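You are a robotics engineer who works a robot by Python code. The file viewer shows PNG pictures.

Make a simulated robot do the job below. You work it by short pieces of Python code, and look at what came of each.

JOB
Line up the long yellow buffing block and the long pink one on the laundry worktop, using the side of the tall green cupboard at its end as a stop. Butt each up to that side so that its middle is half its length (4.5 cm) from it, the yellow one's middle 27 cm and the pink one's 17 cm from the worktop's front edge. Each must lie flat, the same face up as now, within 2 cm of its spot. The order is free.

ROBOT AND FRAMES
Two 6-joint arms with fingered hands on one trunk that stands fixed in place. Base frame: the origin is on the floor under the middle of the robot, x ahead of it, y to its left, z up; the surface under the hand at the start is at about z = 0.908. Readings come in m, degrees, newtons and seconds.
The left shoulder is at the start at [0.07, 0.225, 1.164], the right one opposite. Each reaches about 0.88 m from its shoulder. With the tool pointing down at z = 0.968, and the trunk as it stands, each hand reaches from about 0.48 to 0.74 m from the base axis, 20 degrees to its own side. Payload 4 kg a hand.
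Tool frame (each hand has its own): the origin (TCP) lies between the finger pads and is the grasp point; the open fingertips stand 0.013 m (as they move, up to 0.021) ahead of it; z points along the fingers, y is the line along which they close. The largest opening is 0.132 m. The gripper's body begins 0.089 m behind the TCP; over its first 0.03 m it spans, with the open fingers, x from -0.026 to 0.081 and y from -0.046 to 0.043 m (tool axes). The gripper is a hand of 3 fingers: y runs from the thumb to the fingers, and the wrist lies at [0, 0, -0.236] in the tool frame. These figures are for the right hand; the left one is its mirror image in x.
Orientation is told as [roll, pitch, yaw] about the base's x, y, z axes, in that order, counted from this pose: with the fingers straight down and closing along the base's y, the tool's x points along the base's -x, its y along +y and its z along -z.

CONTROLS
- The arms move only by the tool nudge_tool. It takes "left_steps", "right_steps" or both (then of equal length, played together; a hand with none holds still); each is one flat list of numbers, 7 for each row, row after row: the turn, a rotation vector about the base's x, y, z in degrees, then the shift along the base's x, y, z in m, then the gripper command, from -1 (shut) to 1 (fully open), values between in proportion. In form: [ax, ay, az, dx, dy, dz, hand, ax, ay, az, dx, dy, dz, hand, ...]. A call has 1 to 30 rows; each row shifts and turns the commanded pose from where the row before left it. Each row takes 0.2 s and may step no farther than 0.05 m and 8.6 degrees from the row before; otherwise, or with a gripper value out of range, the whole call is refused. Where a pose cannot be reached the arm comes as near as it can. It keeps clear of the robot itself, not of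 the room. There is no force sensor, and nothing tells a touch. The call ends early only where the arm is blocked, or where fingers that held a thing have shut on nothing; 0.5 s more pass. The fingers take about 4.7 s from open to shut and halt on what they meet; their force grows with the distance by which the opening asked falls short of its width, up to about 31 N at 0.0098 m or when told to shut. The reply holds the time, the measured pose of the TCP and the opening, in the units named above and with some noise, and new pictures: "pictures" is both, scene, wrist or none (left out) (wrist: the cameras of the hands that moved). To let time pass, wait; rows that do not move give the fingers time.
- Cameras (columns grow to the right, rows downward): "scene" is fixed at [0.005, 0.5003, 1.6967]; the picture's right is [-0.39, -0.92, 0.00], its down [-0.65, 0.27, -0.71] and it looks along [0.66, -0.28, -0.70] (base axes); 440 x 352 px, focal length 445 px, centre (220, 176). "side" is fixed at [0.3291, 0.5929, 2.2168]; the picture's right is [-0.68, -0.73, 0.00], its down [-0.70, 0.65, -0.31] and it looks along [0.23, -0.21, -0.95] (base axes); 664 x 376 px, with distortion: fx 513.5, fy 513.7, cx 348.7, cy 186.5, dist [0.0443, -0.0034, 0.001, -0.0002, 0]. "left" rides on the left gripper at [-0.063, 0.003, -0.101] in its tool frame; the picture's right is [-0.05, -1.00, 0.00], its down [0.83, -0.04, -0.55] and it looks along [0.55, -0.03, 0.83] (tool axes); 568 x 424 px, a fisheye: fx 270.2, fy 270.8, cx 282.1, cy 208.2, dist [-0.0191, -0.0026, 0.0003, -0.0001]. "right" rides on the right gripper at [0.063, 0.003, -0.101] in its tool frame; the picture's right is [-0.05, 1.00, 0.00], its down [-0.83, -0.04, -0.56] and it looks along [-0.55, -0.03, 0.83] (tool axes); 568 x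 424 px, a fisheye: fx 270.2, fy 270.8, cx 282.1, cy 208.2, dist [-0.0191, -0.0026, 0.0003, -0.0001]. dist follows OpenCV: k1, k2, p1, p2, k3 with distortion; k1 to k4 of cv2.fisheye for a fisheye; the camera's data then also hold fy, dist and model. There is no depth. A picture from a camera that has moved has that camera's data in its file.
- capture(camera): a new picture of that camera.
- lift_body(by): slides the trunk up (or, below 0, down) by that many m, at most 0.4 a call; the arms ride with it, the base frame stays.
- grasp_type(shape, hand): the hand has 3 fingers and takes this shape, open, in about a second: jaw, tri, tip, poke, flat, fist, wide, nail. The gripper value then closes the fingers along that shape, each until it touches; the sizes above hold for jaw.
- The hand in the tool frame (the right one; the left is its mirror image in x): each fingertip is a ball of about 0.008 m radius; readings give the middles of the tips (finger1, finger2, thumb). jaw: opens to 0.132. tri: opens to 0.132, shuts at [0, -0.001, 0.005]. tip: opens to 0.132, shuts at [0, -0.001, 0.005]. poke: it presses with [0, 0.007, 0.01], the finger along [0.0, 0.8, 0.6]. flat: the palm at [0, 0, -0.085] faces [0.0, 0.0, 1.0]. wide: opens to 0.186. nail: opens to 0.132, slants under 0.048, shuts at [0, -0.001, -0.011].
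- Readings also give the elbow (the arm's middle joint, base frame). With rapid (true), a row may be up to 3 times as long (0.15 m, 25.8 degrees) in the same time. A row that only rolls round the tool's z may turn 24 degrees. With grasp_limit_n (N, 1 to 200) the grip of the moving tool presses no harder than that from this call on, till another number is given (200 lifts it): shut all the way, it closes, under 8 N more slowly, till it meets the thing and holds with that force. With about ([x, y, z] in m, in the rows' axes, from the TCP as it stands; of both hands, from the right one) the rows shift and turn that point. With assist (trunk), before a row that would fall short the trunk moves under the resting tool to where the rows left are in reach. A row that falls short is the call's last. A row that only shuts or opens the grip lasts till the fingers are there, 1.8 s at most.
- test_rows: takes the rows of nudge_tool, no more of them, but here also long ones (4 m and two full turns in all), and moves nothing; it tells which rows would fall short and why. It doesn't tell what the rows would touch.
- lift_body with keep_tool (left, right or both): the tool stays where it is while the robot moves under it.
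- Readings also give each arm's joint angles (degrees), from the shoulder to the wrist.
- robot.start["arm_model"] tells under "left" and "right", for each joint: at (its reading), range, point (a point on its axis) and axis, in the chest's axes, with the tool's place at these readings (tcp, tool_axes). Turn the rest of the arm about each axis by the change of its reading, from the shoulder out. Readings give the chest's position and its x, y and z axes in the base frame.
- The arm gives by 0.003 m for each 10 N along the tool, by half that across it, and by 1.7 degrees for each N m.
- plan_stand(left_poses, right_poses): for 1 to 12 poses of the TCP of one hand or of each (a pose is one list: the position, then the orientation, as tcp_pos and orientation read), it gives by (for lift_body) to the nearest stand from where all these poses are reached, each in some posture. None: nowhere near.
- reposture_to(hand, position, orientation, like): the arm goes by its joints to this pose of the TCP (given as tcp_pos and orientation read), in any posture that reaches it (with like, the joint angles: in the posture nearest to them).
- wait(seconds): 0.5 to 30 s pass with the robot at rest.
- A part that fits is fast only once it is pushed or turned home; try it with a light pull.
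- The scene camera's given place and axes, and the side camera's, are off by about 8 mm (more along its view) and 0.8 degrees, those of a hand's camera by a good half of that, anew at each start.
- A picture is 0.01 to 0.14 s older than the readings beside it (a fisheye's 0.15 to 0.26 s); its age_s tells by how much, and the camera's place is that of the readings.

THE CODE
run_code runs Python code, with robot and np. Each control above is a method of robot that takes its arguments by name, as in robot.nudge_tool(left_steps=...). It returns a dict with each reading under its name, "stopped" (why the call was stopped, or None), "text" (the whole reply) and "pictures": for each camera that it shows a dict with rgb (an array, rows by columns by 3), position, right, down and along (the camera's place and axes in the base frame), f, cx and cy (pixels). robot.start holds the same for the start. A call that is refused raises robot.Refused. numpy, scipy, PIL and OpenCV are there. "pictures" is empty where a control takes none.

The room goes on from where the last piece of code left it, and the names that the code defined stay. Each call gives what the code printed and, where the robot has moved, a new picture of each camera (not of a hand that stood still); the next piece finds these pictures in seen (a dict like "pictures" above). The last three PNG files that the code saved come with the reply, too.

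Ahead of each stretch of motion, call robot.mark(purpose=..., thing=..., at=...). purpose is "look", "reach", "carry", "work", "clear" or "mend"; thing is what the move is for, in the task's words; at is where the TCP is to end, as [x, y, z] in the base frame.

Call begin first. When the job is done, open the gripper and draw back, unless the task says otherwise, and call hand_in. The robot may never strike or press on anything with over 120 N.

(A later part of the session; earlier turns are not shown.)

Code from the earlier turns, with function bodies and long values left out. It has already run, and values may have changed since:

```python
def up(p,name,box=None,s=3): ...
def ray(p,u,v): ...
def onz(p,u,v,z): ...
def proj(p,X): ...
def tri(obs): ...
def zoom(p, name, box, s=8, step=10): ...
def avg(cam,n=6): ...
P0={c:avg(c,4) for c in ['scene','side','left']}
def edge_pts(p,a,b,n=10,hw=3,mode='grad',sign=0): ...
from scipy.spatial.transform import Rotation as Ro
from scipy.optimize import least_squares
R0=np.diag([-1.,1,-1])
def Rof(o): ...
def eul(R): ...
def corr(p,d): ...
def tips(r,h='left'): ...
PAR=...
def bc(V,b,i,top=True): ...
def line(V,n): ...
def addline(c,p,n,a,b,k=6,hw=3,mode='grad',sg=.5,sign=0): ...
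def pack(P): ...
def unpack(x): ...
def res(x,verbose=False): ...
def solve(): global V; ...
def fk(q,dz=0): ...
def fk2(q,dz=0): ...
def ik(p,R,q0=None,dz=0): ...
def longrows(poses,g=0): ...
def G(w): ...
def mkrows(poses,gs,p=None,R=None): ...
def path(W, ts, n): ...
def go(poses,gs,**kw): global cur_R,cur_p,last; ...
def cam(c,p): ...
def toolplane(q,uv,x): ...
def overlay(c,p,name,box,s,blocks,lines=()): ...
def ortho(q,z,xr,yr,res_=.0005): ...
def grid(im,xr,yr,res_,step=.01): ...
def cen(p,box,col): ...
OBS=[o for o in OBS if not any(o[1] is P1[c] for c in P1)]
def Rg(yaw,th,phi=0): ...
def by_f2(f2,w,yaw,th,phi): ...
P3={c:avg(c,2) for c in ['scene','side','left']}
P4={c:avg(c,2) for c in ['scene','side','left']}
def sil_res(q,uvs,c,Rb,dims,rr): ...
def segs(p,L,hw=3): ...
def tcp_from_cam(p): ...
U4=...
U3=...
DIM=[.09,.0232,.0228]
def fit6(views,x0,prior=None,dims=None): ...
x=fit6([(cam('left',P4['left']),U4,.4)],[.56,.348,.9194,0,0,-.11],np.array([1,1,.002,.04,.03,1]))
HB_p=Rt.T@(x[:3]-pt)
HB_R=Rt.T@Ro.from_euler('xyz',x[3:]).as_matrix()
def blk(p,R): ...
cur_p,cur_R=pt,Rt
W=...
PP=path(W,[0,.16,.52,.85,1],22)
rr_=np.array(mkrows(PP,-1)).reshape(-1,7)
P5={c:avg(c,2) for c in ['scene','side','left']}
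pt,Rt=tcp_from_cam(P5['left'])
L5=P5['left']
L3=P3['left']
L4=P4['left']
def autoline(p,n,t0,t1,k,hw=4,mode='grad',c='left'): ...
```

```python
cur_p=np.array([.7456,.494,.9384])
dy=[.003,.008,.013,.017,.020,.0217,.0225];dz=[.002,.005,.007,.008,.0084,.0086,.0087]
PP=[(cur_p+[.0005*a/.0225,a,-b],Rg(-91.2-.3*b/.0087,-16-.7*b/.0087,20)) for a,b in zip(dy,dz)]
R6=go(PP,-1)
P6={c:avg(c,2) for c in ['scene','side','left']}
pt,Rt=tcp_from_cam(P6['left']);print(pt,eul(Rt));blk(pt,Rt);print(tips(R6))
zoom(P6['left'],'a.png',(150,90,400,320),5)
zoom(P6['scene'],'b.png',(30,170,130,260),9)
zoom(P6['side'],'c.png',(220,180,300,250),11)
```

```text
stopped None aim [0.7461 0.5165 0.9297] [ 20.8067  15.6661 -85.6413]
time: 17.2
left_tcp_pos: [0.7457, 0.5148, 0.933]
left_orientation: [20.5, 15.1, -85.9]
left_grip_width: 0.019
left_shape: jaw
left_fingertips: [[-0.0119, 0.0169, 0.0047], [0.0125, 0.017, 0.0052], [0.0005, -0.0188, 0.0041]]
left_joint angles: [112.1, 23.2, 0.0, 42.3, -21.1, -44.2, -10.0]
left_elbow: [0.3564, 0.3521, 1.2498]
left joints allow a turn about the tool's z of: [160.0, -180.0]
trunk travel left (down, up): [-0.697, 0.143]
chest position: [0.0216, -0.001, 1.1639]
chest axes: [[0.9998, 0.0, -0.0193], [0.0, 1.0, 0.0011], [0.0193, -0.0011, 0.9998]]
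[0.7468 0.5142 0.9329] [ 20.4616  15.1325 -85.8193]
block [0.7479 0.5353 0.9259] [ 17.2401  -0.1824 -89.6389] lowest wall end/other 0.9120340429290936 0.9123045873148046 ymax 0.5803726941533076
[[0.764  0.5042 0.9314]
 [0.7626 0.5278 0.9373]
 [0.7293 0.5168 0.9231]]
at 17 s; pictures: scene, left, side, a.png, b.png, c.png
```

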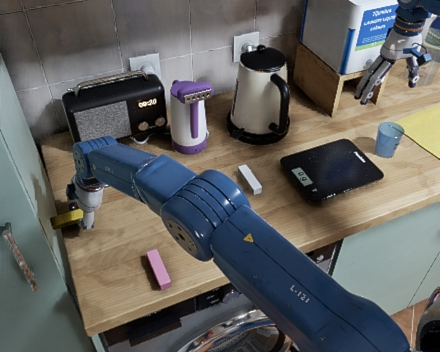

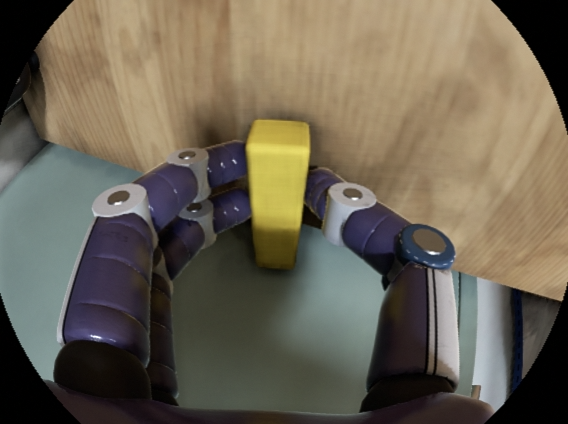

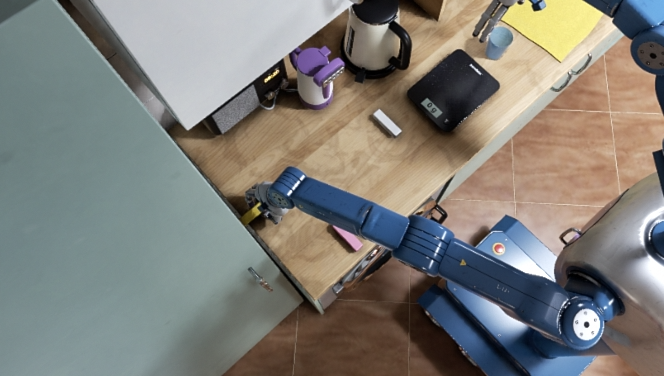

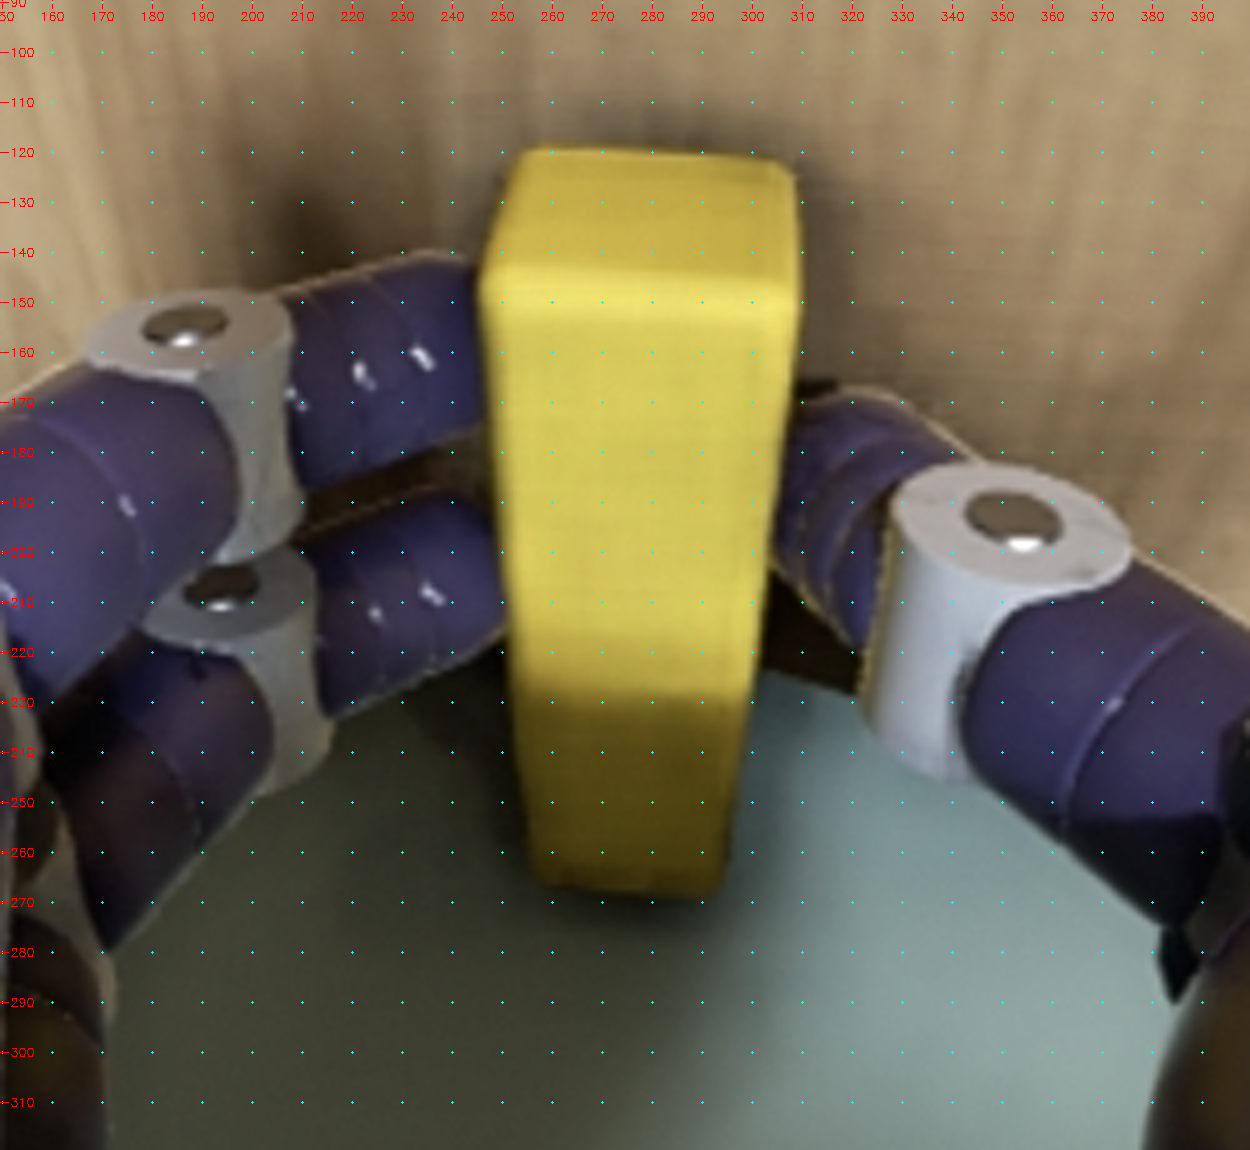

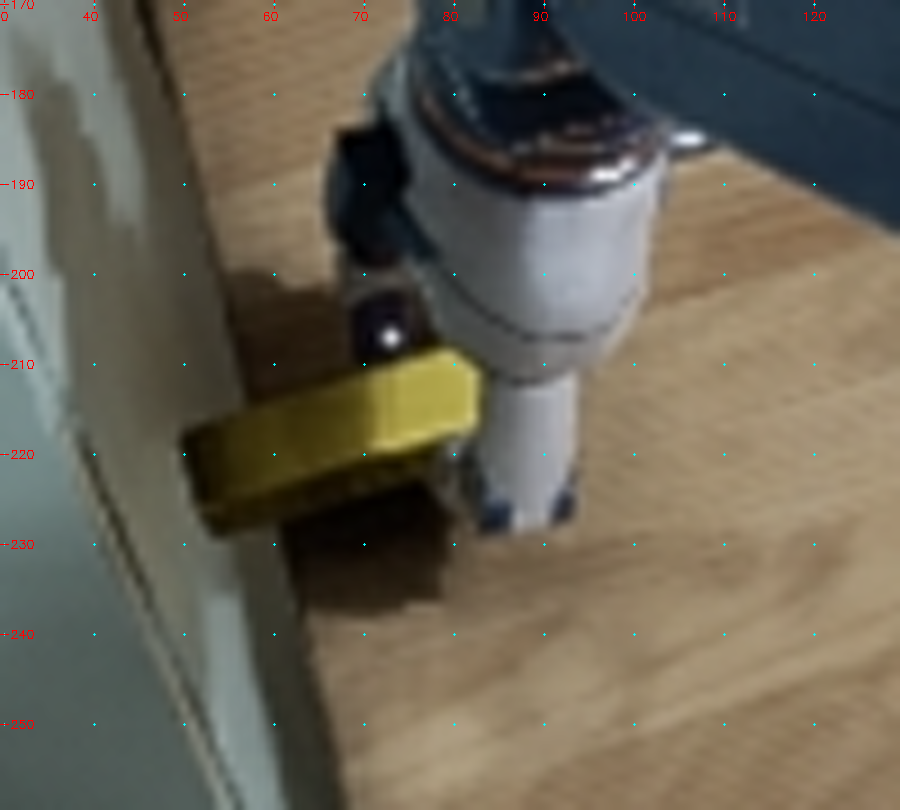

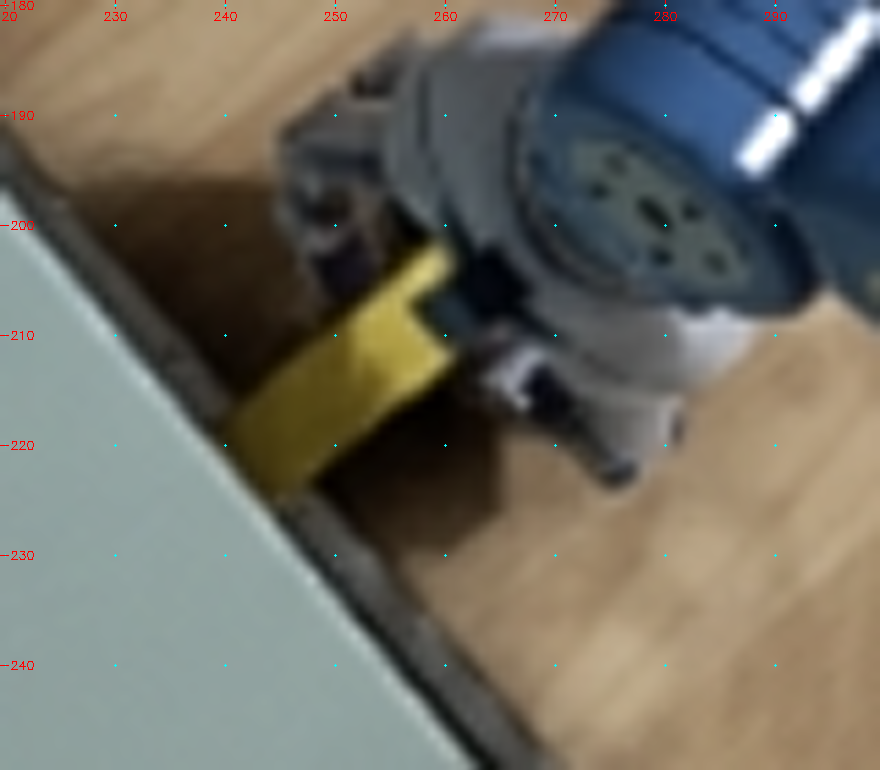

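```python
cur_p=np.array([.7463,.516,.9328]);Rk=cur_R;p0=cur_p.copy()
PP=[(p0+d,Rk) for d in ([0,-.0009,-.002],[0,-.0013,-.004])]
R7=go(PP,-1)
robot.mark(purpose='clear',thing='long yellow buffing block',at=[.748,.515,.932])
p0=cur_p.copy()
PP=[(p0+d,Rk) for d in ([0,0,0],[.0007,0,.001],[.0014,0,.002],[.002,0,.0035])]
R8=go(PP,[G(.026)]+[G(.042)]*3)
P8={c:avg(c,2) for c in ['scene','side','left']}
print(tips(R8))
zoom(P8['left'],'a.png',(150,90,400,320),5)
zoom(P8['scene'],'b.png',(30,170,130,260),9)
zoom(P8['side'],'c.png',(220,180,380,260),8)
```

```text
stopped None aim [0.7463 0.5147 0.9288] [ 20.8067  15.6661 -85.6413]
time: 17.9
left_tcp_pos: [0.7467, 0.5152, 0.9306]
left_orientation: [20.5, 15.1, -85.9]
left_grip_width: 0.019
left_shape: jaw
left_fingertips: [[-0.0119, 0.0169, 0.0047], [0.0125, 0.017, 0.0052], [0.0005, -0.0188, 0.0041]]
left_joint angles: [111.6, 23.1, 0.0, 41.8, -20.9, -44.0, -10.0]
left_elbow: [0.3584, 0.3523, 1.2447]
left joints allow a turn about the tool's z of: [160.0, -180.0]
trunk travel left (down, up): [-0.697, 0.143]
chest position: [0.0215, -0.0009, 1.164]
chest axes: [[0.9998, 0.0, -0.0192], [0.0, 1.0, 0.0011], [0.0192, -0.0011, 0.9998]]
stopped None aim [0.7483 0.5147 0.9323] [ 20.8067  15.6661 -85.6413]
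time: 19.5
left_tcp_pos: [0.7466, 0.515, 0.9324]
left_orientation: [20.3, 15.2, -86.0]
left_grip_width: 0.0444
left_shape: jaw
left_fingertips: [[-0.0121, 0.0289, 0.0069], [0.0121, 0.0288, 0.0056], [0.0003, -0.0313, 0.0021]]
left_joint angles: [111.7, 23.0, 0.0, 41.5, -20.9, -44.8, -10.1]
left_elbow: [0.3567, 0.354, 1.245]
left joints allow a turn about the tool's z of: [160.0, -180.0]
trunk travel left (down, up): [-0.697, 0.143]
chest position: [0.0219, -0.0015, 1.1643]
chest axes: [[0.9998, 0.0, -0.0185], [0.0, 1.0, 0.0008], [0.0185, -0.0008, 0.9998]]
[[0.7769 0.5045 0.9327]
 [0.7748 0.5274 0.9401]
 [0.7178 0.5166 0.9201]]
at 19 s; pictures: scene, left, side, a.png, b.png, c.png
```

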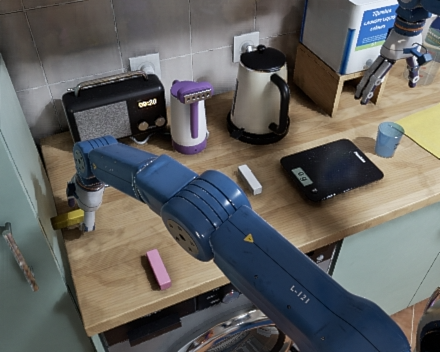

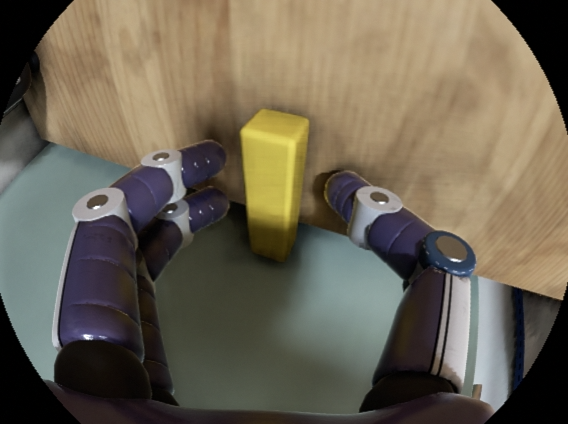

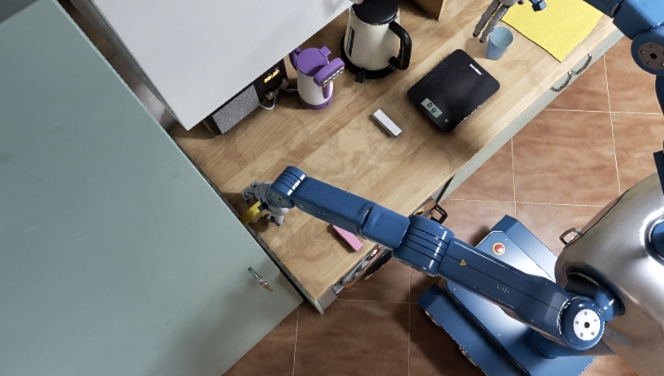

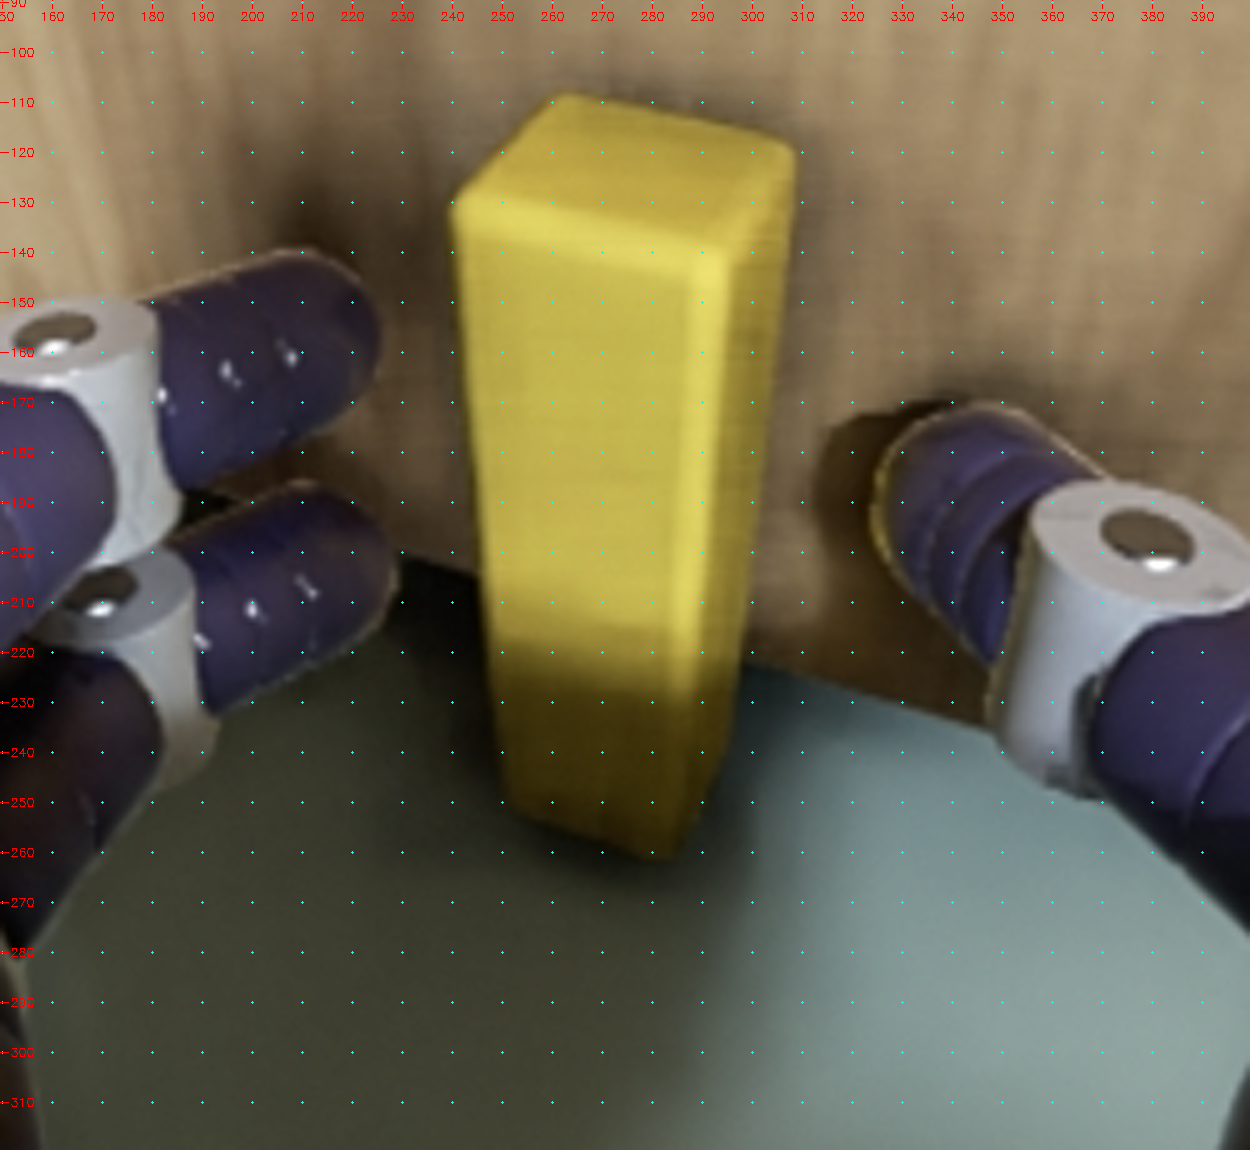

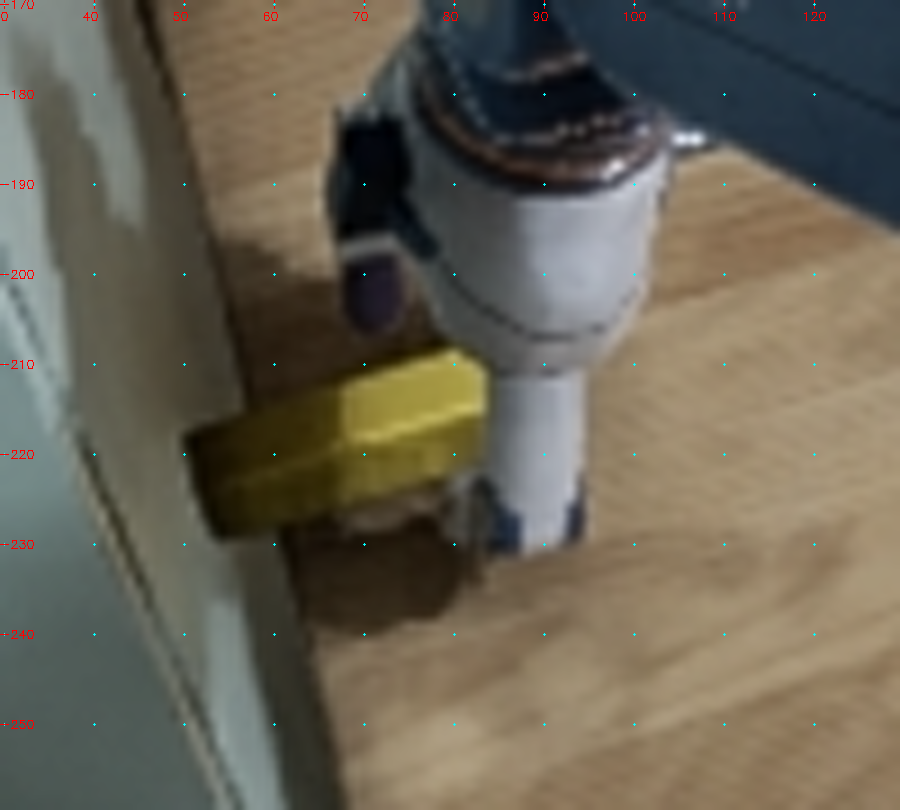

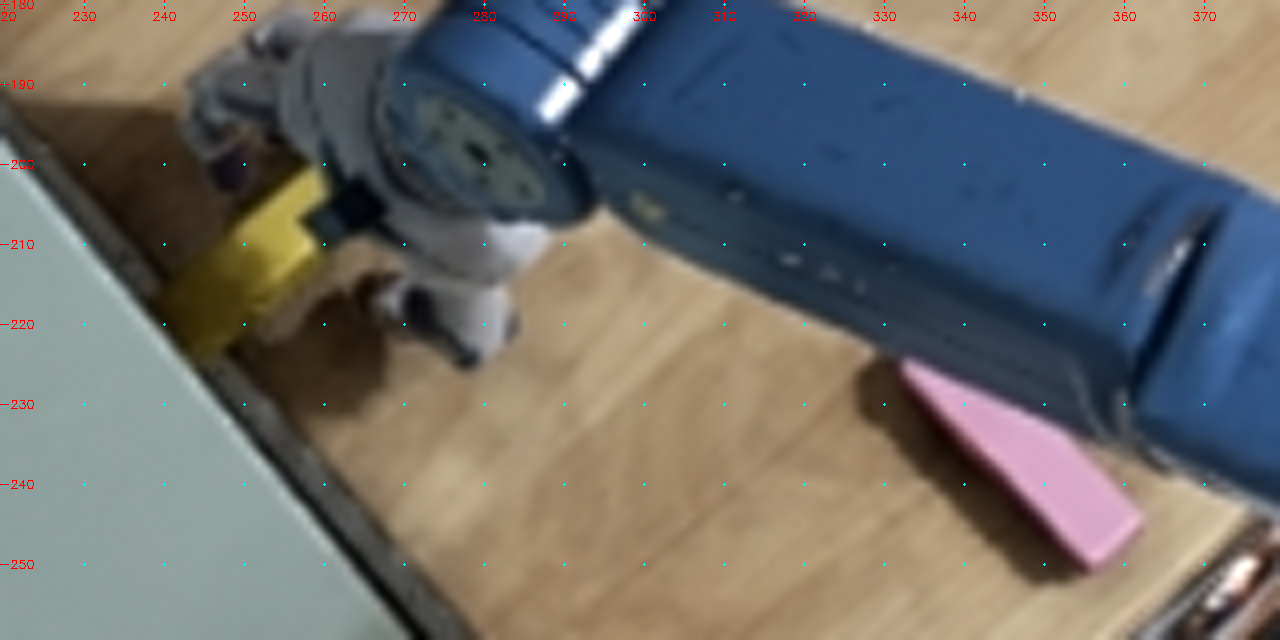

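```python
U6=segs(P6['left'],[((258,119),(300,120.7),5),((246,160),(255.5,260),8),((308,165),(295,255),8),((262,267.5),(290,269),4),((309.5,130),(309.7,148),2),((251,126),(246.5,141),2)])
x6=fit6([(cam('left',P6['left']),U6,.4)],[.7479,.535,.9259,.3,0,-1.565],np.array([1,1,.002,.04,.03,1]))
U8=segs(P8['left'],[((268,109),(303,117.5),5),((240.5,140),(245,200),6),((308,128),(299,205),6),((256,253.5),(280,261),4),((244,125),(257,111.5),3),((297,228),(295.5,240),2),((248,225),(250,245),2)])
x8=fit6([(cam('left',P8['left']),U8,.4)],[.751,.535,.9192,0,0,-1.57],np.array([1,1,.002,.04,.03,1]))
print('from front',x8[0]-V['xf'][0],'from side',V['yw'][0]-x8[1])
def pinkpose(P):
    sc=cam('scene',P['scene']);U=segs(P['scene'],[((148,250.8),(154,248.7),2),((157.5,251),(169,277),7),((146.8,258),(158.5,284),7),((162.5,289.5),(169,287),2)],2)
    return fit6([(sc,U,.3)],[.5415,.398,.919,0,0,.02],np.array([1,1,.0001,.001,.001,1]))
pinkpose(P0);pinkpose(P4);xp=pinkpose(P8)
zoom(P8['scene'],'b.png',(130,230,200,300),9)
```

```text
fit [0.749  0.5358 0.9247] [ 17.7354  -0.8304 -90.474 ] sd [0.0002 0.0003 0.0003] [0.6305 0.3028 0.1717] rms 1.0120518101240368 med 0.48474222846486154
fit [0.7538 0.5359 0.9174] [ -0.6812   0.2742 -90.2142] sd [0.0003 0.0004 0.0005] [1.1127 0.4527 0.2265] rms 0.9707347361008787 med 0.5303438719779199
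from front 0.27363146638297753 from side 0.04336877891454072
fit [0.5401 0.3958 0.919 ] [-0.0072  0.0026 -0.2097] sd [0.0005 0.0003 0.0001] [0.058  0.0573 0.6998] rms 0.9474579085218936 med 0.7532499562908461
fit [0.5403 0.3965 0.919 ] [-0.0075  0.0021  0.0556] sd [0.0005 0.0003 0.0001] [0.058  0.0573 0.7853] rms 1.209079539180511 med 0.9075123767389581
fit [0.5401 0.3966 0.919 ] [-0.0081  0.0032  0.0479] sd [0.0005 0.0004 0.0001] [0.0581 0.0574 0.7956] rms 1.258141139696312 med 1.078349598460623
at 19 s; pictures: b.png
```

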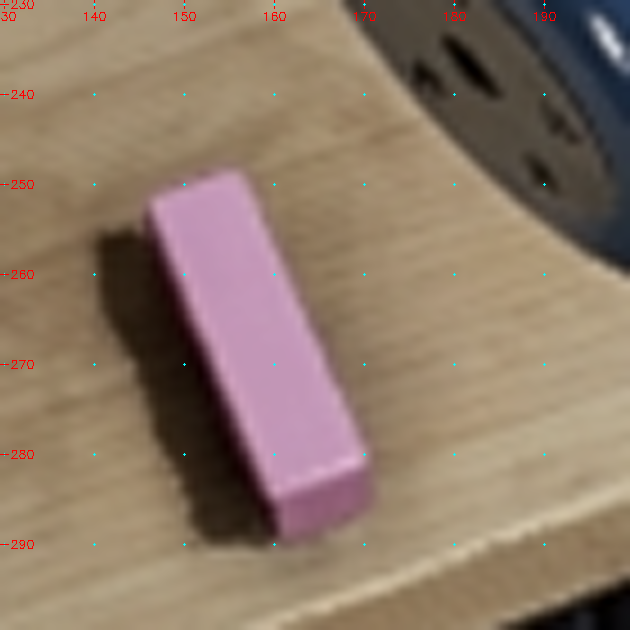

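```python
pt,Rt=tcp_from_cam(P8['left']);print(pt,eul(Rt))
cur_p=np.array([.7478,.5148,.9326]);cur_R=Rg(-91.6,-16.2,19.6);print(eul(cur_R))
W=[list(cur_p)+[-91.6,-16.2,19.6],[.745,.506,.968,-89,-16.2,19.6],[.655,.450,.990,-48,-15.6,10],[.572,.403,.980,-6,-15,1],[.561,.398,.960,1,-15,0]]
PP=path(W,[0,.18,.52,.86,1],21)
rr_=np.array(mkrows(PP,-1)).reshape(-1,7);print(np.linalg.norm(rr_[:,:3],axis=1).max())
robot.mark(purpose='reach',thing='long pink buffing block',at=[.560,.398,.926])
R9=go(PP,G(.042))
P9={c:avg(c,2) for c in ['scene','side','left']}
print(tcp_from_cam(P9['left'])[0],tips(R9))
zoom(P9['left'],'a.png',(150,60,400,300),5)
zoom(P9['scene'],'b.png',(30,190,210,310),7)
```

```text
[0.7474 0.5137 0.9325] [ 20.3241  15.2773 -85.8992]
[ 20.3452  15.2378 -86.0337]
10.012037920010073
Traceback (most recent call last):
  File "code27", line 8, in <module>
    R9=go(PP,G(.042))
  File "code9", line 19, in go
    last=robot.nudge_tool(left_steps=rows,**kw)
Refused: row 9 steps farther than a row can; nothing moved
at 19 s; pictures: scene, side
```

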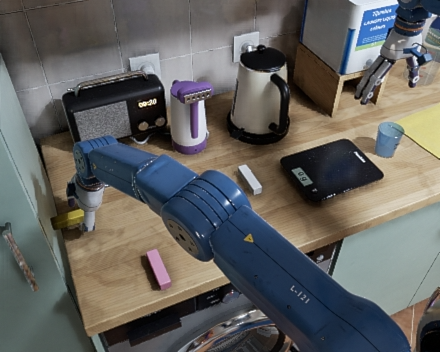

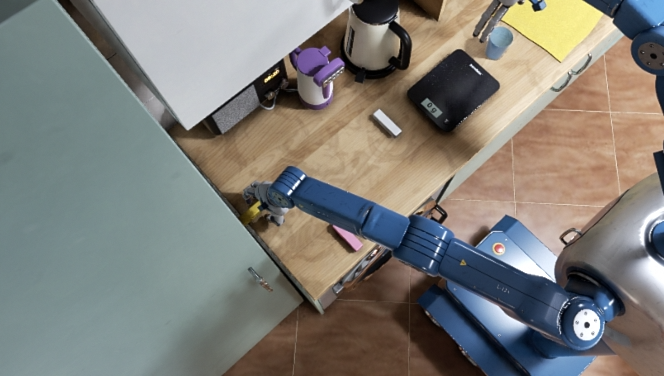

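```python
PP=path(W,[0,.16,.52,.87,1],24)
rr_=np.array(mkrows(PP,-1)).reshape(-1,7);m=np.linalg.norm(rr_[:,:3],axis=1).max();print(m);assert m<8.55
robot.mark(purpose='reach',thing='long pink buffing block',at=[.560,.398,.926])
R9=go(PP,G(.042))
P9={c:avg(c,2) for c in ['scene','side','left']}
print(tcp_from_cam(P9['left'])[0],tips(R9))
zoom(P9['left'],'a.png',(150,60,400,300),5)
zoom(P9['scene'],'b.png',(30,190,210,310),7)
```

```text
8.27092185159276
stopped None aim [0.561 0.398 0.96 ] [ 0. 15.  1.]
time: 25.3
left_tcp_pos: [0.5597, 0.399, 0.9575]
left_orientation: [0.6, 15.3, 1.1]
left_grip_width: 0.0414
left_shape: jaw
left_fingertips: [[-0.0121, 0.0289, 0.0069], [0.0121, 0.0288, 0.0056], [0.0002, -0.031, 0.0052]]
left_joint angles: [130.6, 22.2, 0.0, 70.4, -19.1, -73.1, 83.6]
left_elbow: [0.3175, 0.3451, 1.3346]
left joints allow a turn about the tool's z of: [250.0, -90.0]
trunk travel left (down, up): [-0.697, 0.143]
chest position: [0.0217, -0.0004, 1.1641]
chest axes: [[0.9998, 0.0, -0.0192], [0.0, 1.0, 0.0], [0.0192, 0.0, 0.9998]]
[0.561  0.3998 0.9561] [[0.5691 0.4282 0.9479]
 [0.5461 0.4276 0.9556]
 [0.5586 0.368  0.9522]]
at 25 s; pictures: scene, left, side, a.png, b.png
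```

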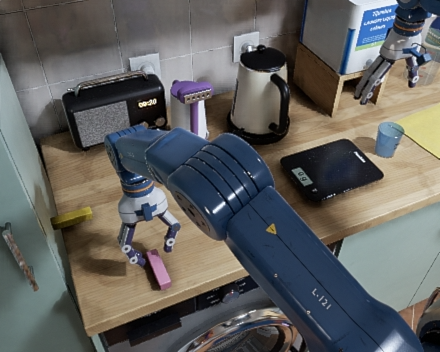

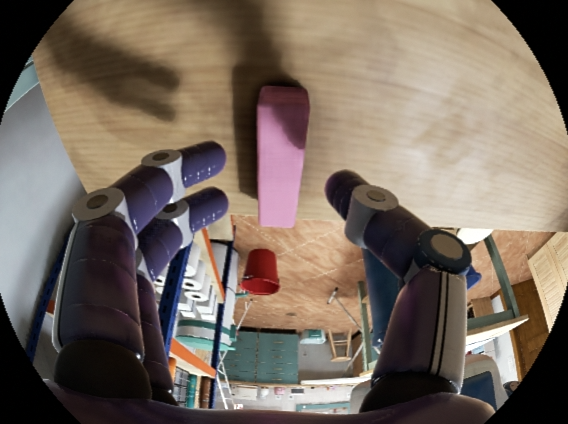

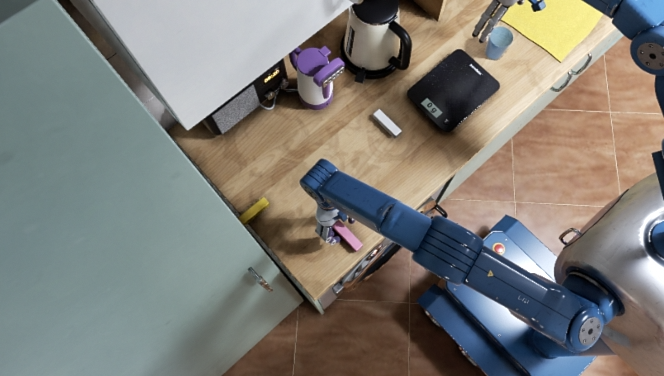

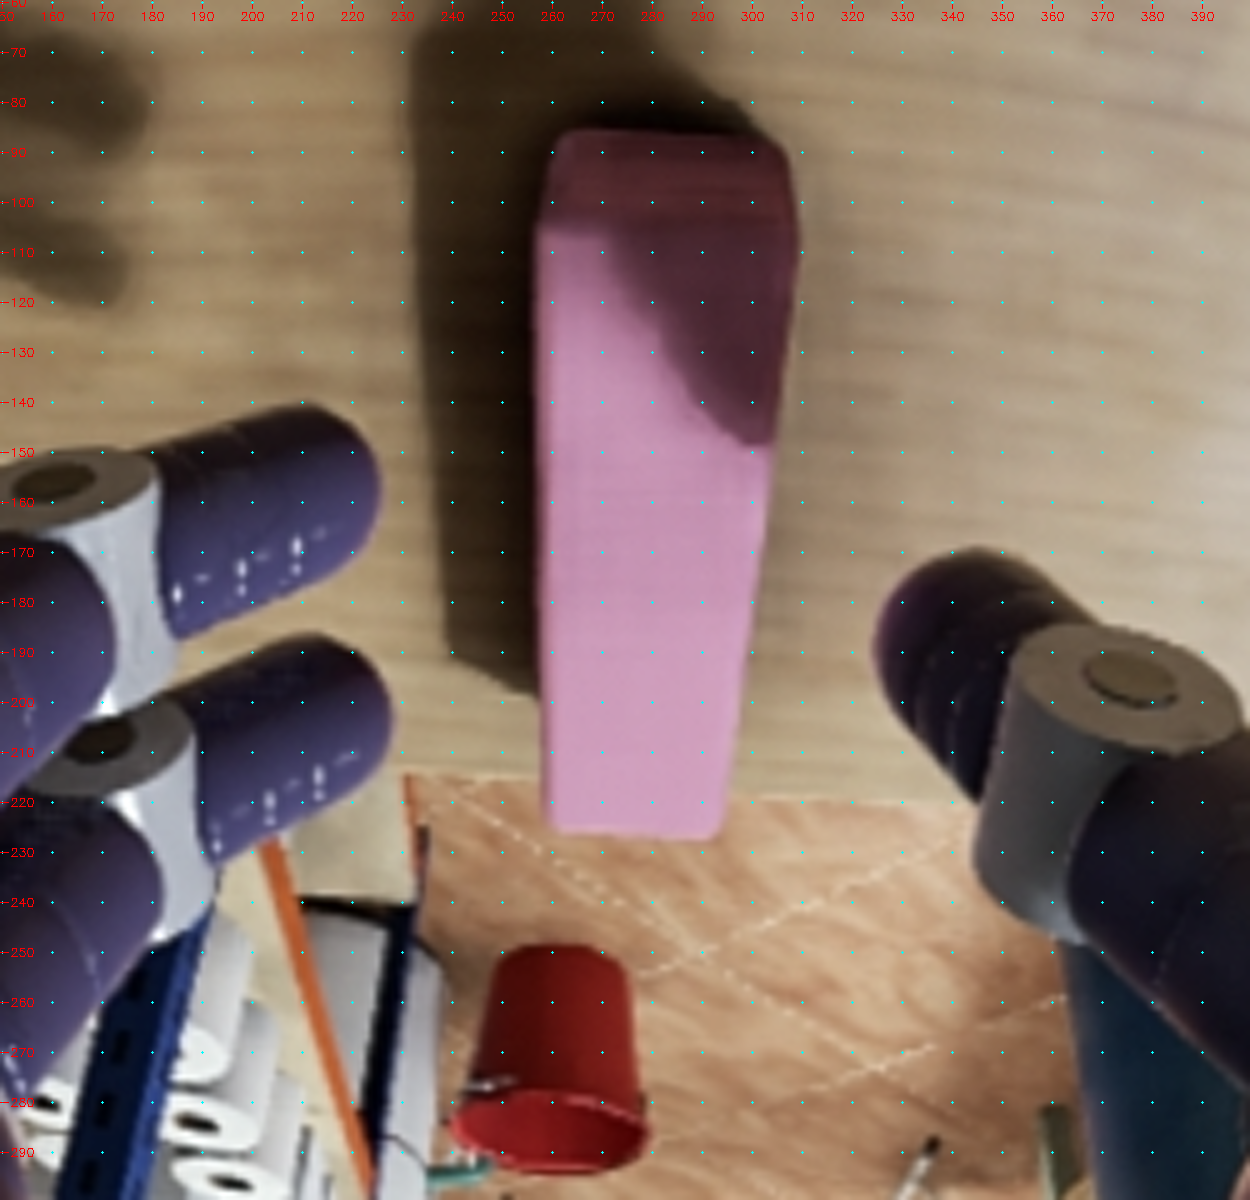

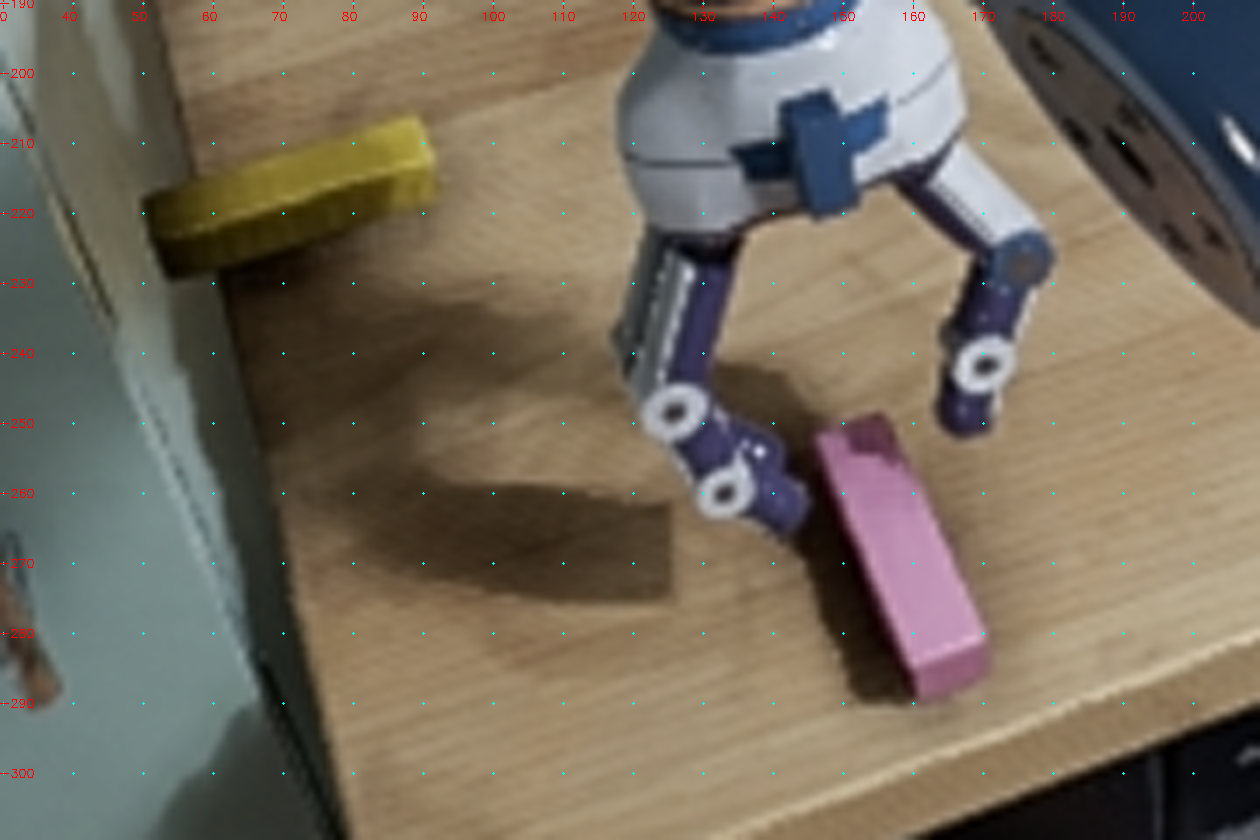

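```python
U9=segs(P9['left'],[((266,85.3),(298,86.5),5),((256.3,112),(257.8,195),7),((308.5,115),(294.7,220),8),((263,226),(290,227.5),4)])
x9=fit6([(cam('left',P9['left']),U9,.4)],[.541,.398,.9192,0,0,0.02],np.array([1,1,.002,.002,.002,1]))
assert np.hypot(x9[0]-.541,x9[1]-.398)<.004
cur_p=np.array([.5612,.399,.9592]);cur_R=Rg(1,-15.2,.4)
yw_=float(np.degrees(x9[5]))
Wg=[x9[0]+.019,x9[1]+.0008,.9275,yw_,-15,0]
PP=path([list(cur_p)+[1,-15.2,.4],Wg],[0,1],6)
R10=go(PP+[PP[-1]],[G(.042)]*3+[G(.034)]*3+[-1],grasp_limit_n=8)
P10={c:avg(c,2) for c in ['scene','side','left']}
print(tcp_from_cam(P10['left'])[0],tips(R10))
zoom(P10['left'],'a.png',(150,80,400,320),5)
```

```text
fit [0.5423 0.3982 0.9177] [ 0.0053 -0.1324  1.1439] sd [0.0003 0.0001 0.0004] [0.1146 0.208  0.2192] rms 1.4680161383587875 med 0.8630308474862506
stopped None aim [0.5613 0.399  0.9275] [-0.     15.      1.1439]
time: 28.2
left_tcp_pos: [0.5611, 0.3986, 0.9265]
left_orientation: [0.5, 15.2, 1.5]
left_grip_width: 0.0214
left_shape: jaw
left_fingertips: [[-0.0117, 0.019, 0.0049], [0.0125, 0.0184, 0.0052], [-0.0001, -0.0183, 0.0038]]
left_joint angles: [127.3, 22.3, 0.0, 70.3, -18.5, -70.0, 83.5]
left_elbow: [0.3243, 0.3465, 1.3209]
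left joints allow a turn about the tool's z of: [250.0, -90.0]
trunk travel left (down, up): [-0.697, 0.143]
chest position: [0.0217, -0.0004, 1.164]
chest axes: [[0.9998, 0.0, -0.0193], [0.0, 1.0, 0.0], [0.0193, 0.0, 0.9998]]
[0.5617 0.3998 0.9254] [[0.5706 0.4179 0.9189]
 [0.5472 0.4167 0.9249]
 [0.5606 0.3803 0.9227]]
at 28 s; pictures: scene, left, side, a.png
```

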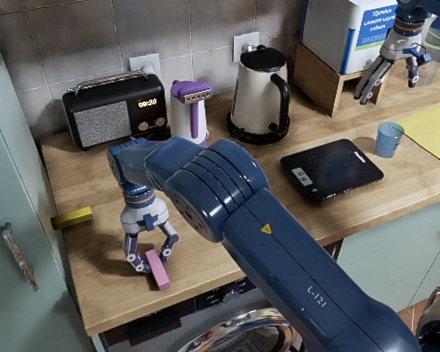

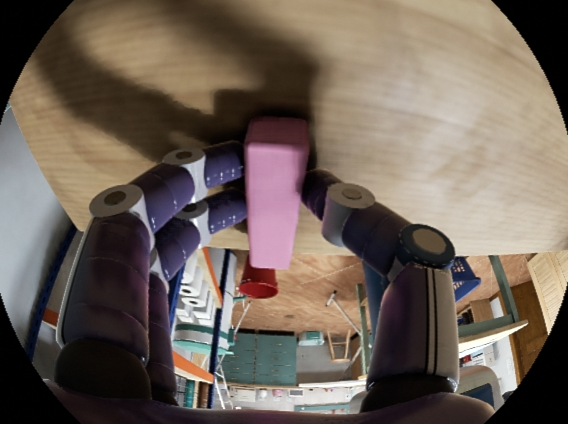

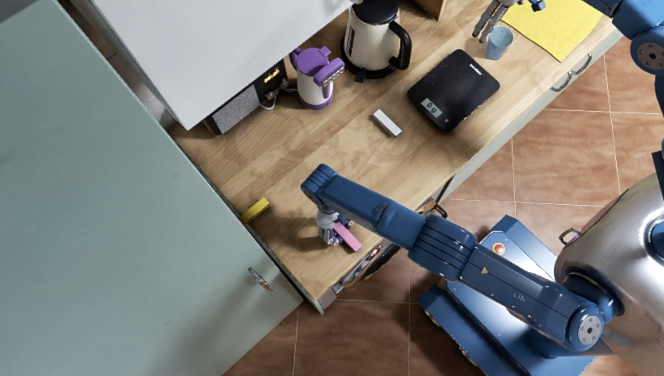

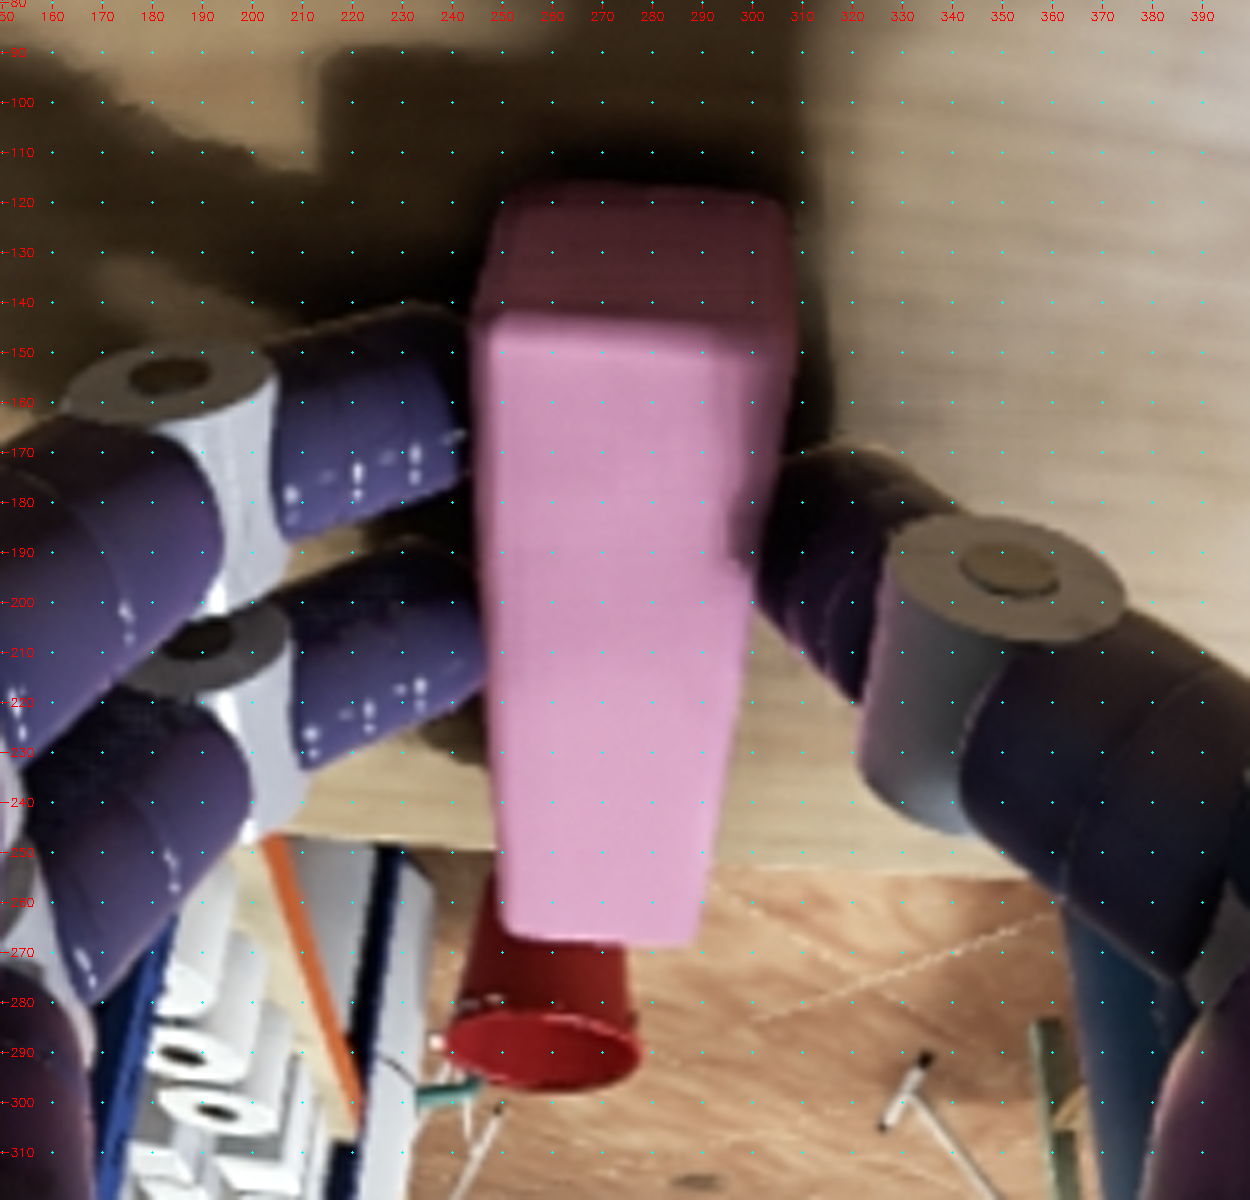

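```python
U10=segs(P10['left'],[((258,116),(298,117.5),5),((244,155),(249.7,260),8),((307.5,160),(289.3,262),8),((255,267),(284,269),4),((308,128),(309,144),2),((248,124),(244.7,138),2)])
x10=fit6([(cam('left',P10['left']),U10,.4)],[.541,.399,.9192,0,0,0.0],np.array([1,1,.002,.04,.03,1]))
pt,Rt=tcp_from_cam(P10['left'])
HB_p=Rt.T@(x10[:3]-pt);HB_R=Rt.T@Ro.from_euler('xyz',x10[3:]).as_matrix()
e=Ro.from_matrix(Rt@R0).as_euler('ZXY',degrees=True);print(e)
cur_p=np.array([.5615,.3993,.9258]);cur_R=Rt
yaw_end=e[0]-90-np.degrees(x10[5]);Re=Rg(yaw_end,-e[2],e[1])
tgt=np.array([.6503,.5356,x10[2]])-Re@HB_p;print('tgt',tgt,yaw_end);blk(tgt,Re)
a=[-e[2],e[1]]
W=[list(cur_p)+[e[0]]+a,[.566,.403,.950,e[0]-6]+a,[.610,.432,.965,(e[0]+yaw_end)/2]+a,[.645,.474,.950,yaw_end+7]+a,[tgt[0],tgt[1]-.020,tgt[2]+.009,yaw_end]+a]
PP=path(W,[0,.13,.5,.86,1],21)
rr_=np.array(mkrows(PP,-1)).reshape(-1,7);m=np.linalg.norm(rr_[:,:3],axis=1).max();print(m);assert m<8.55
t=robot.test_rows(left_steps=mkrows(PP+[(tgt+[0,.003,0],Re)],-1))['text'];print(t);assert 'every row' in t and abs(yaw_end+90)<5 and abs(tgt[1]-.515)<.005
robot.mark(purpose='carry',thing='long pink buffing block',at=[float(v) for v in tgt])
R11=go(PP,-1)
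P11={c:avg(c,2) for c in ['scene','side','left']}
pt,Rt=tcp_from_cam(P11['left']);print(pt,eul(Rt));blk(pt,Rt)
zoom(P11['left'],'a.png',(150,80,400,320),5)
```

```text
fit [0.5428 0.4004 0.9187] [-0.6965 -1.1743  0.5871] sd [0.0003 0.0001 0.0003] [0.7554 0.2737 0.1346] rms 1.369588486641484 med 0.5083605391068096
[ 1.2864  0.4524 15.3644]
tgt [0.6495 0.5168 0.9254] -89.30074752465633
block [0.6503 0.5356 0.9187] [ -0.6965  -1.1743 -90.    ] lowest wall end/other 0.9063194698309461 0.908061392446881 ymax 0.5807757177971422
7.685545573331056
every row is in reach
left fingertips at the last pose, as now bent (base frame): [[0.668, 0.509, 0.919], [0.668, 0.532, 0.925], [0.631, 0.52, 0.923]]
stopped None aim [0.6495 0.4968 0.9344] [  0.4692  15.364  -89.1764]
time: 32.8
left_tcp_pos: [0.648, 0.4957, 0.9357]
left_orientation: [0.1, 14.9, -89.1]
left_grip_width: 0.0217
left_shape: jaw
left_fingertips: [[-0.0117, 0.019, 0.0049], [0.0125, 0.0184, 0.0052], [-0.0001, -0.0183, 0.0038]]
left_joint angles: [120.6, 23.4, 0.0, 55.0, -29.4, -60.3, -5.9]
left_elbow: [0.3403, 0.3546, 1.2874]
left joints allow a turn about the tool's z of: [160.0, -180.0]
trunk travel left (down, up): [-0.697, 0.143]
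chest position: [0.0219, -0.0003, 1.1641]
chest axes: [[0.9998, 0.0, -0.0194], [0.0, 1.0, -0.0001], [0.0194, 0.0001, 0.9998]]
[0.6492 0.4939 0.9363] [  0.1038  14.9454 -89.1563]
block [0.6499 0.5126 0.9294] [ -1.0436  -1.5975 -89.8759] lowest wall end/other 0.9166923992104028 0.9190620580633515 ymax 0.5578901832502096
at 33 s; pictures: scene, left, side, a.png
```

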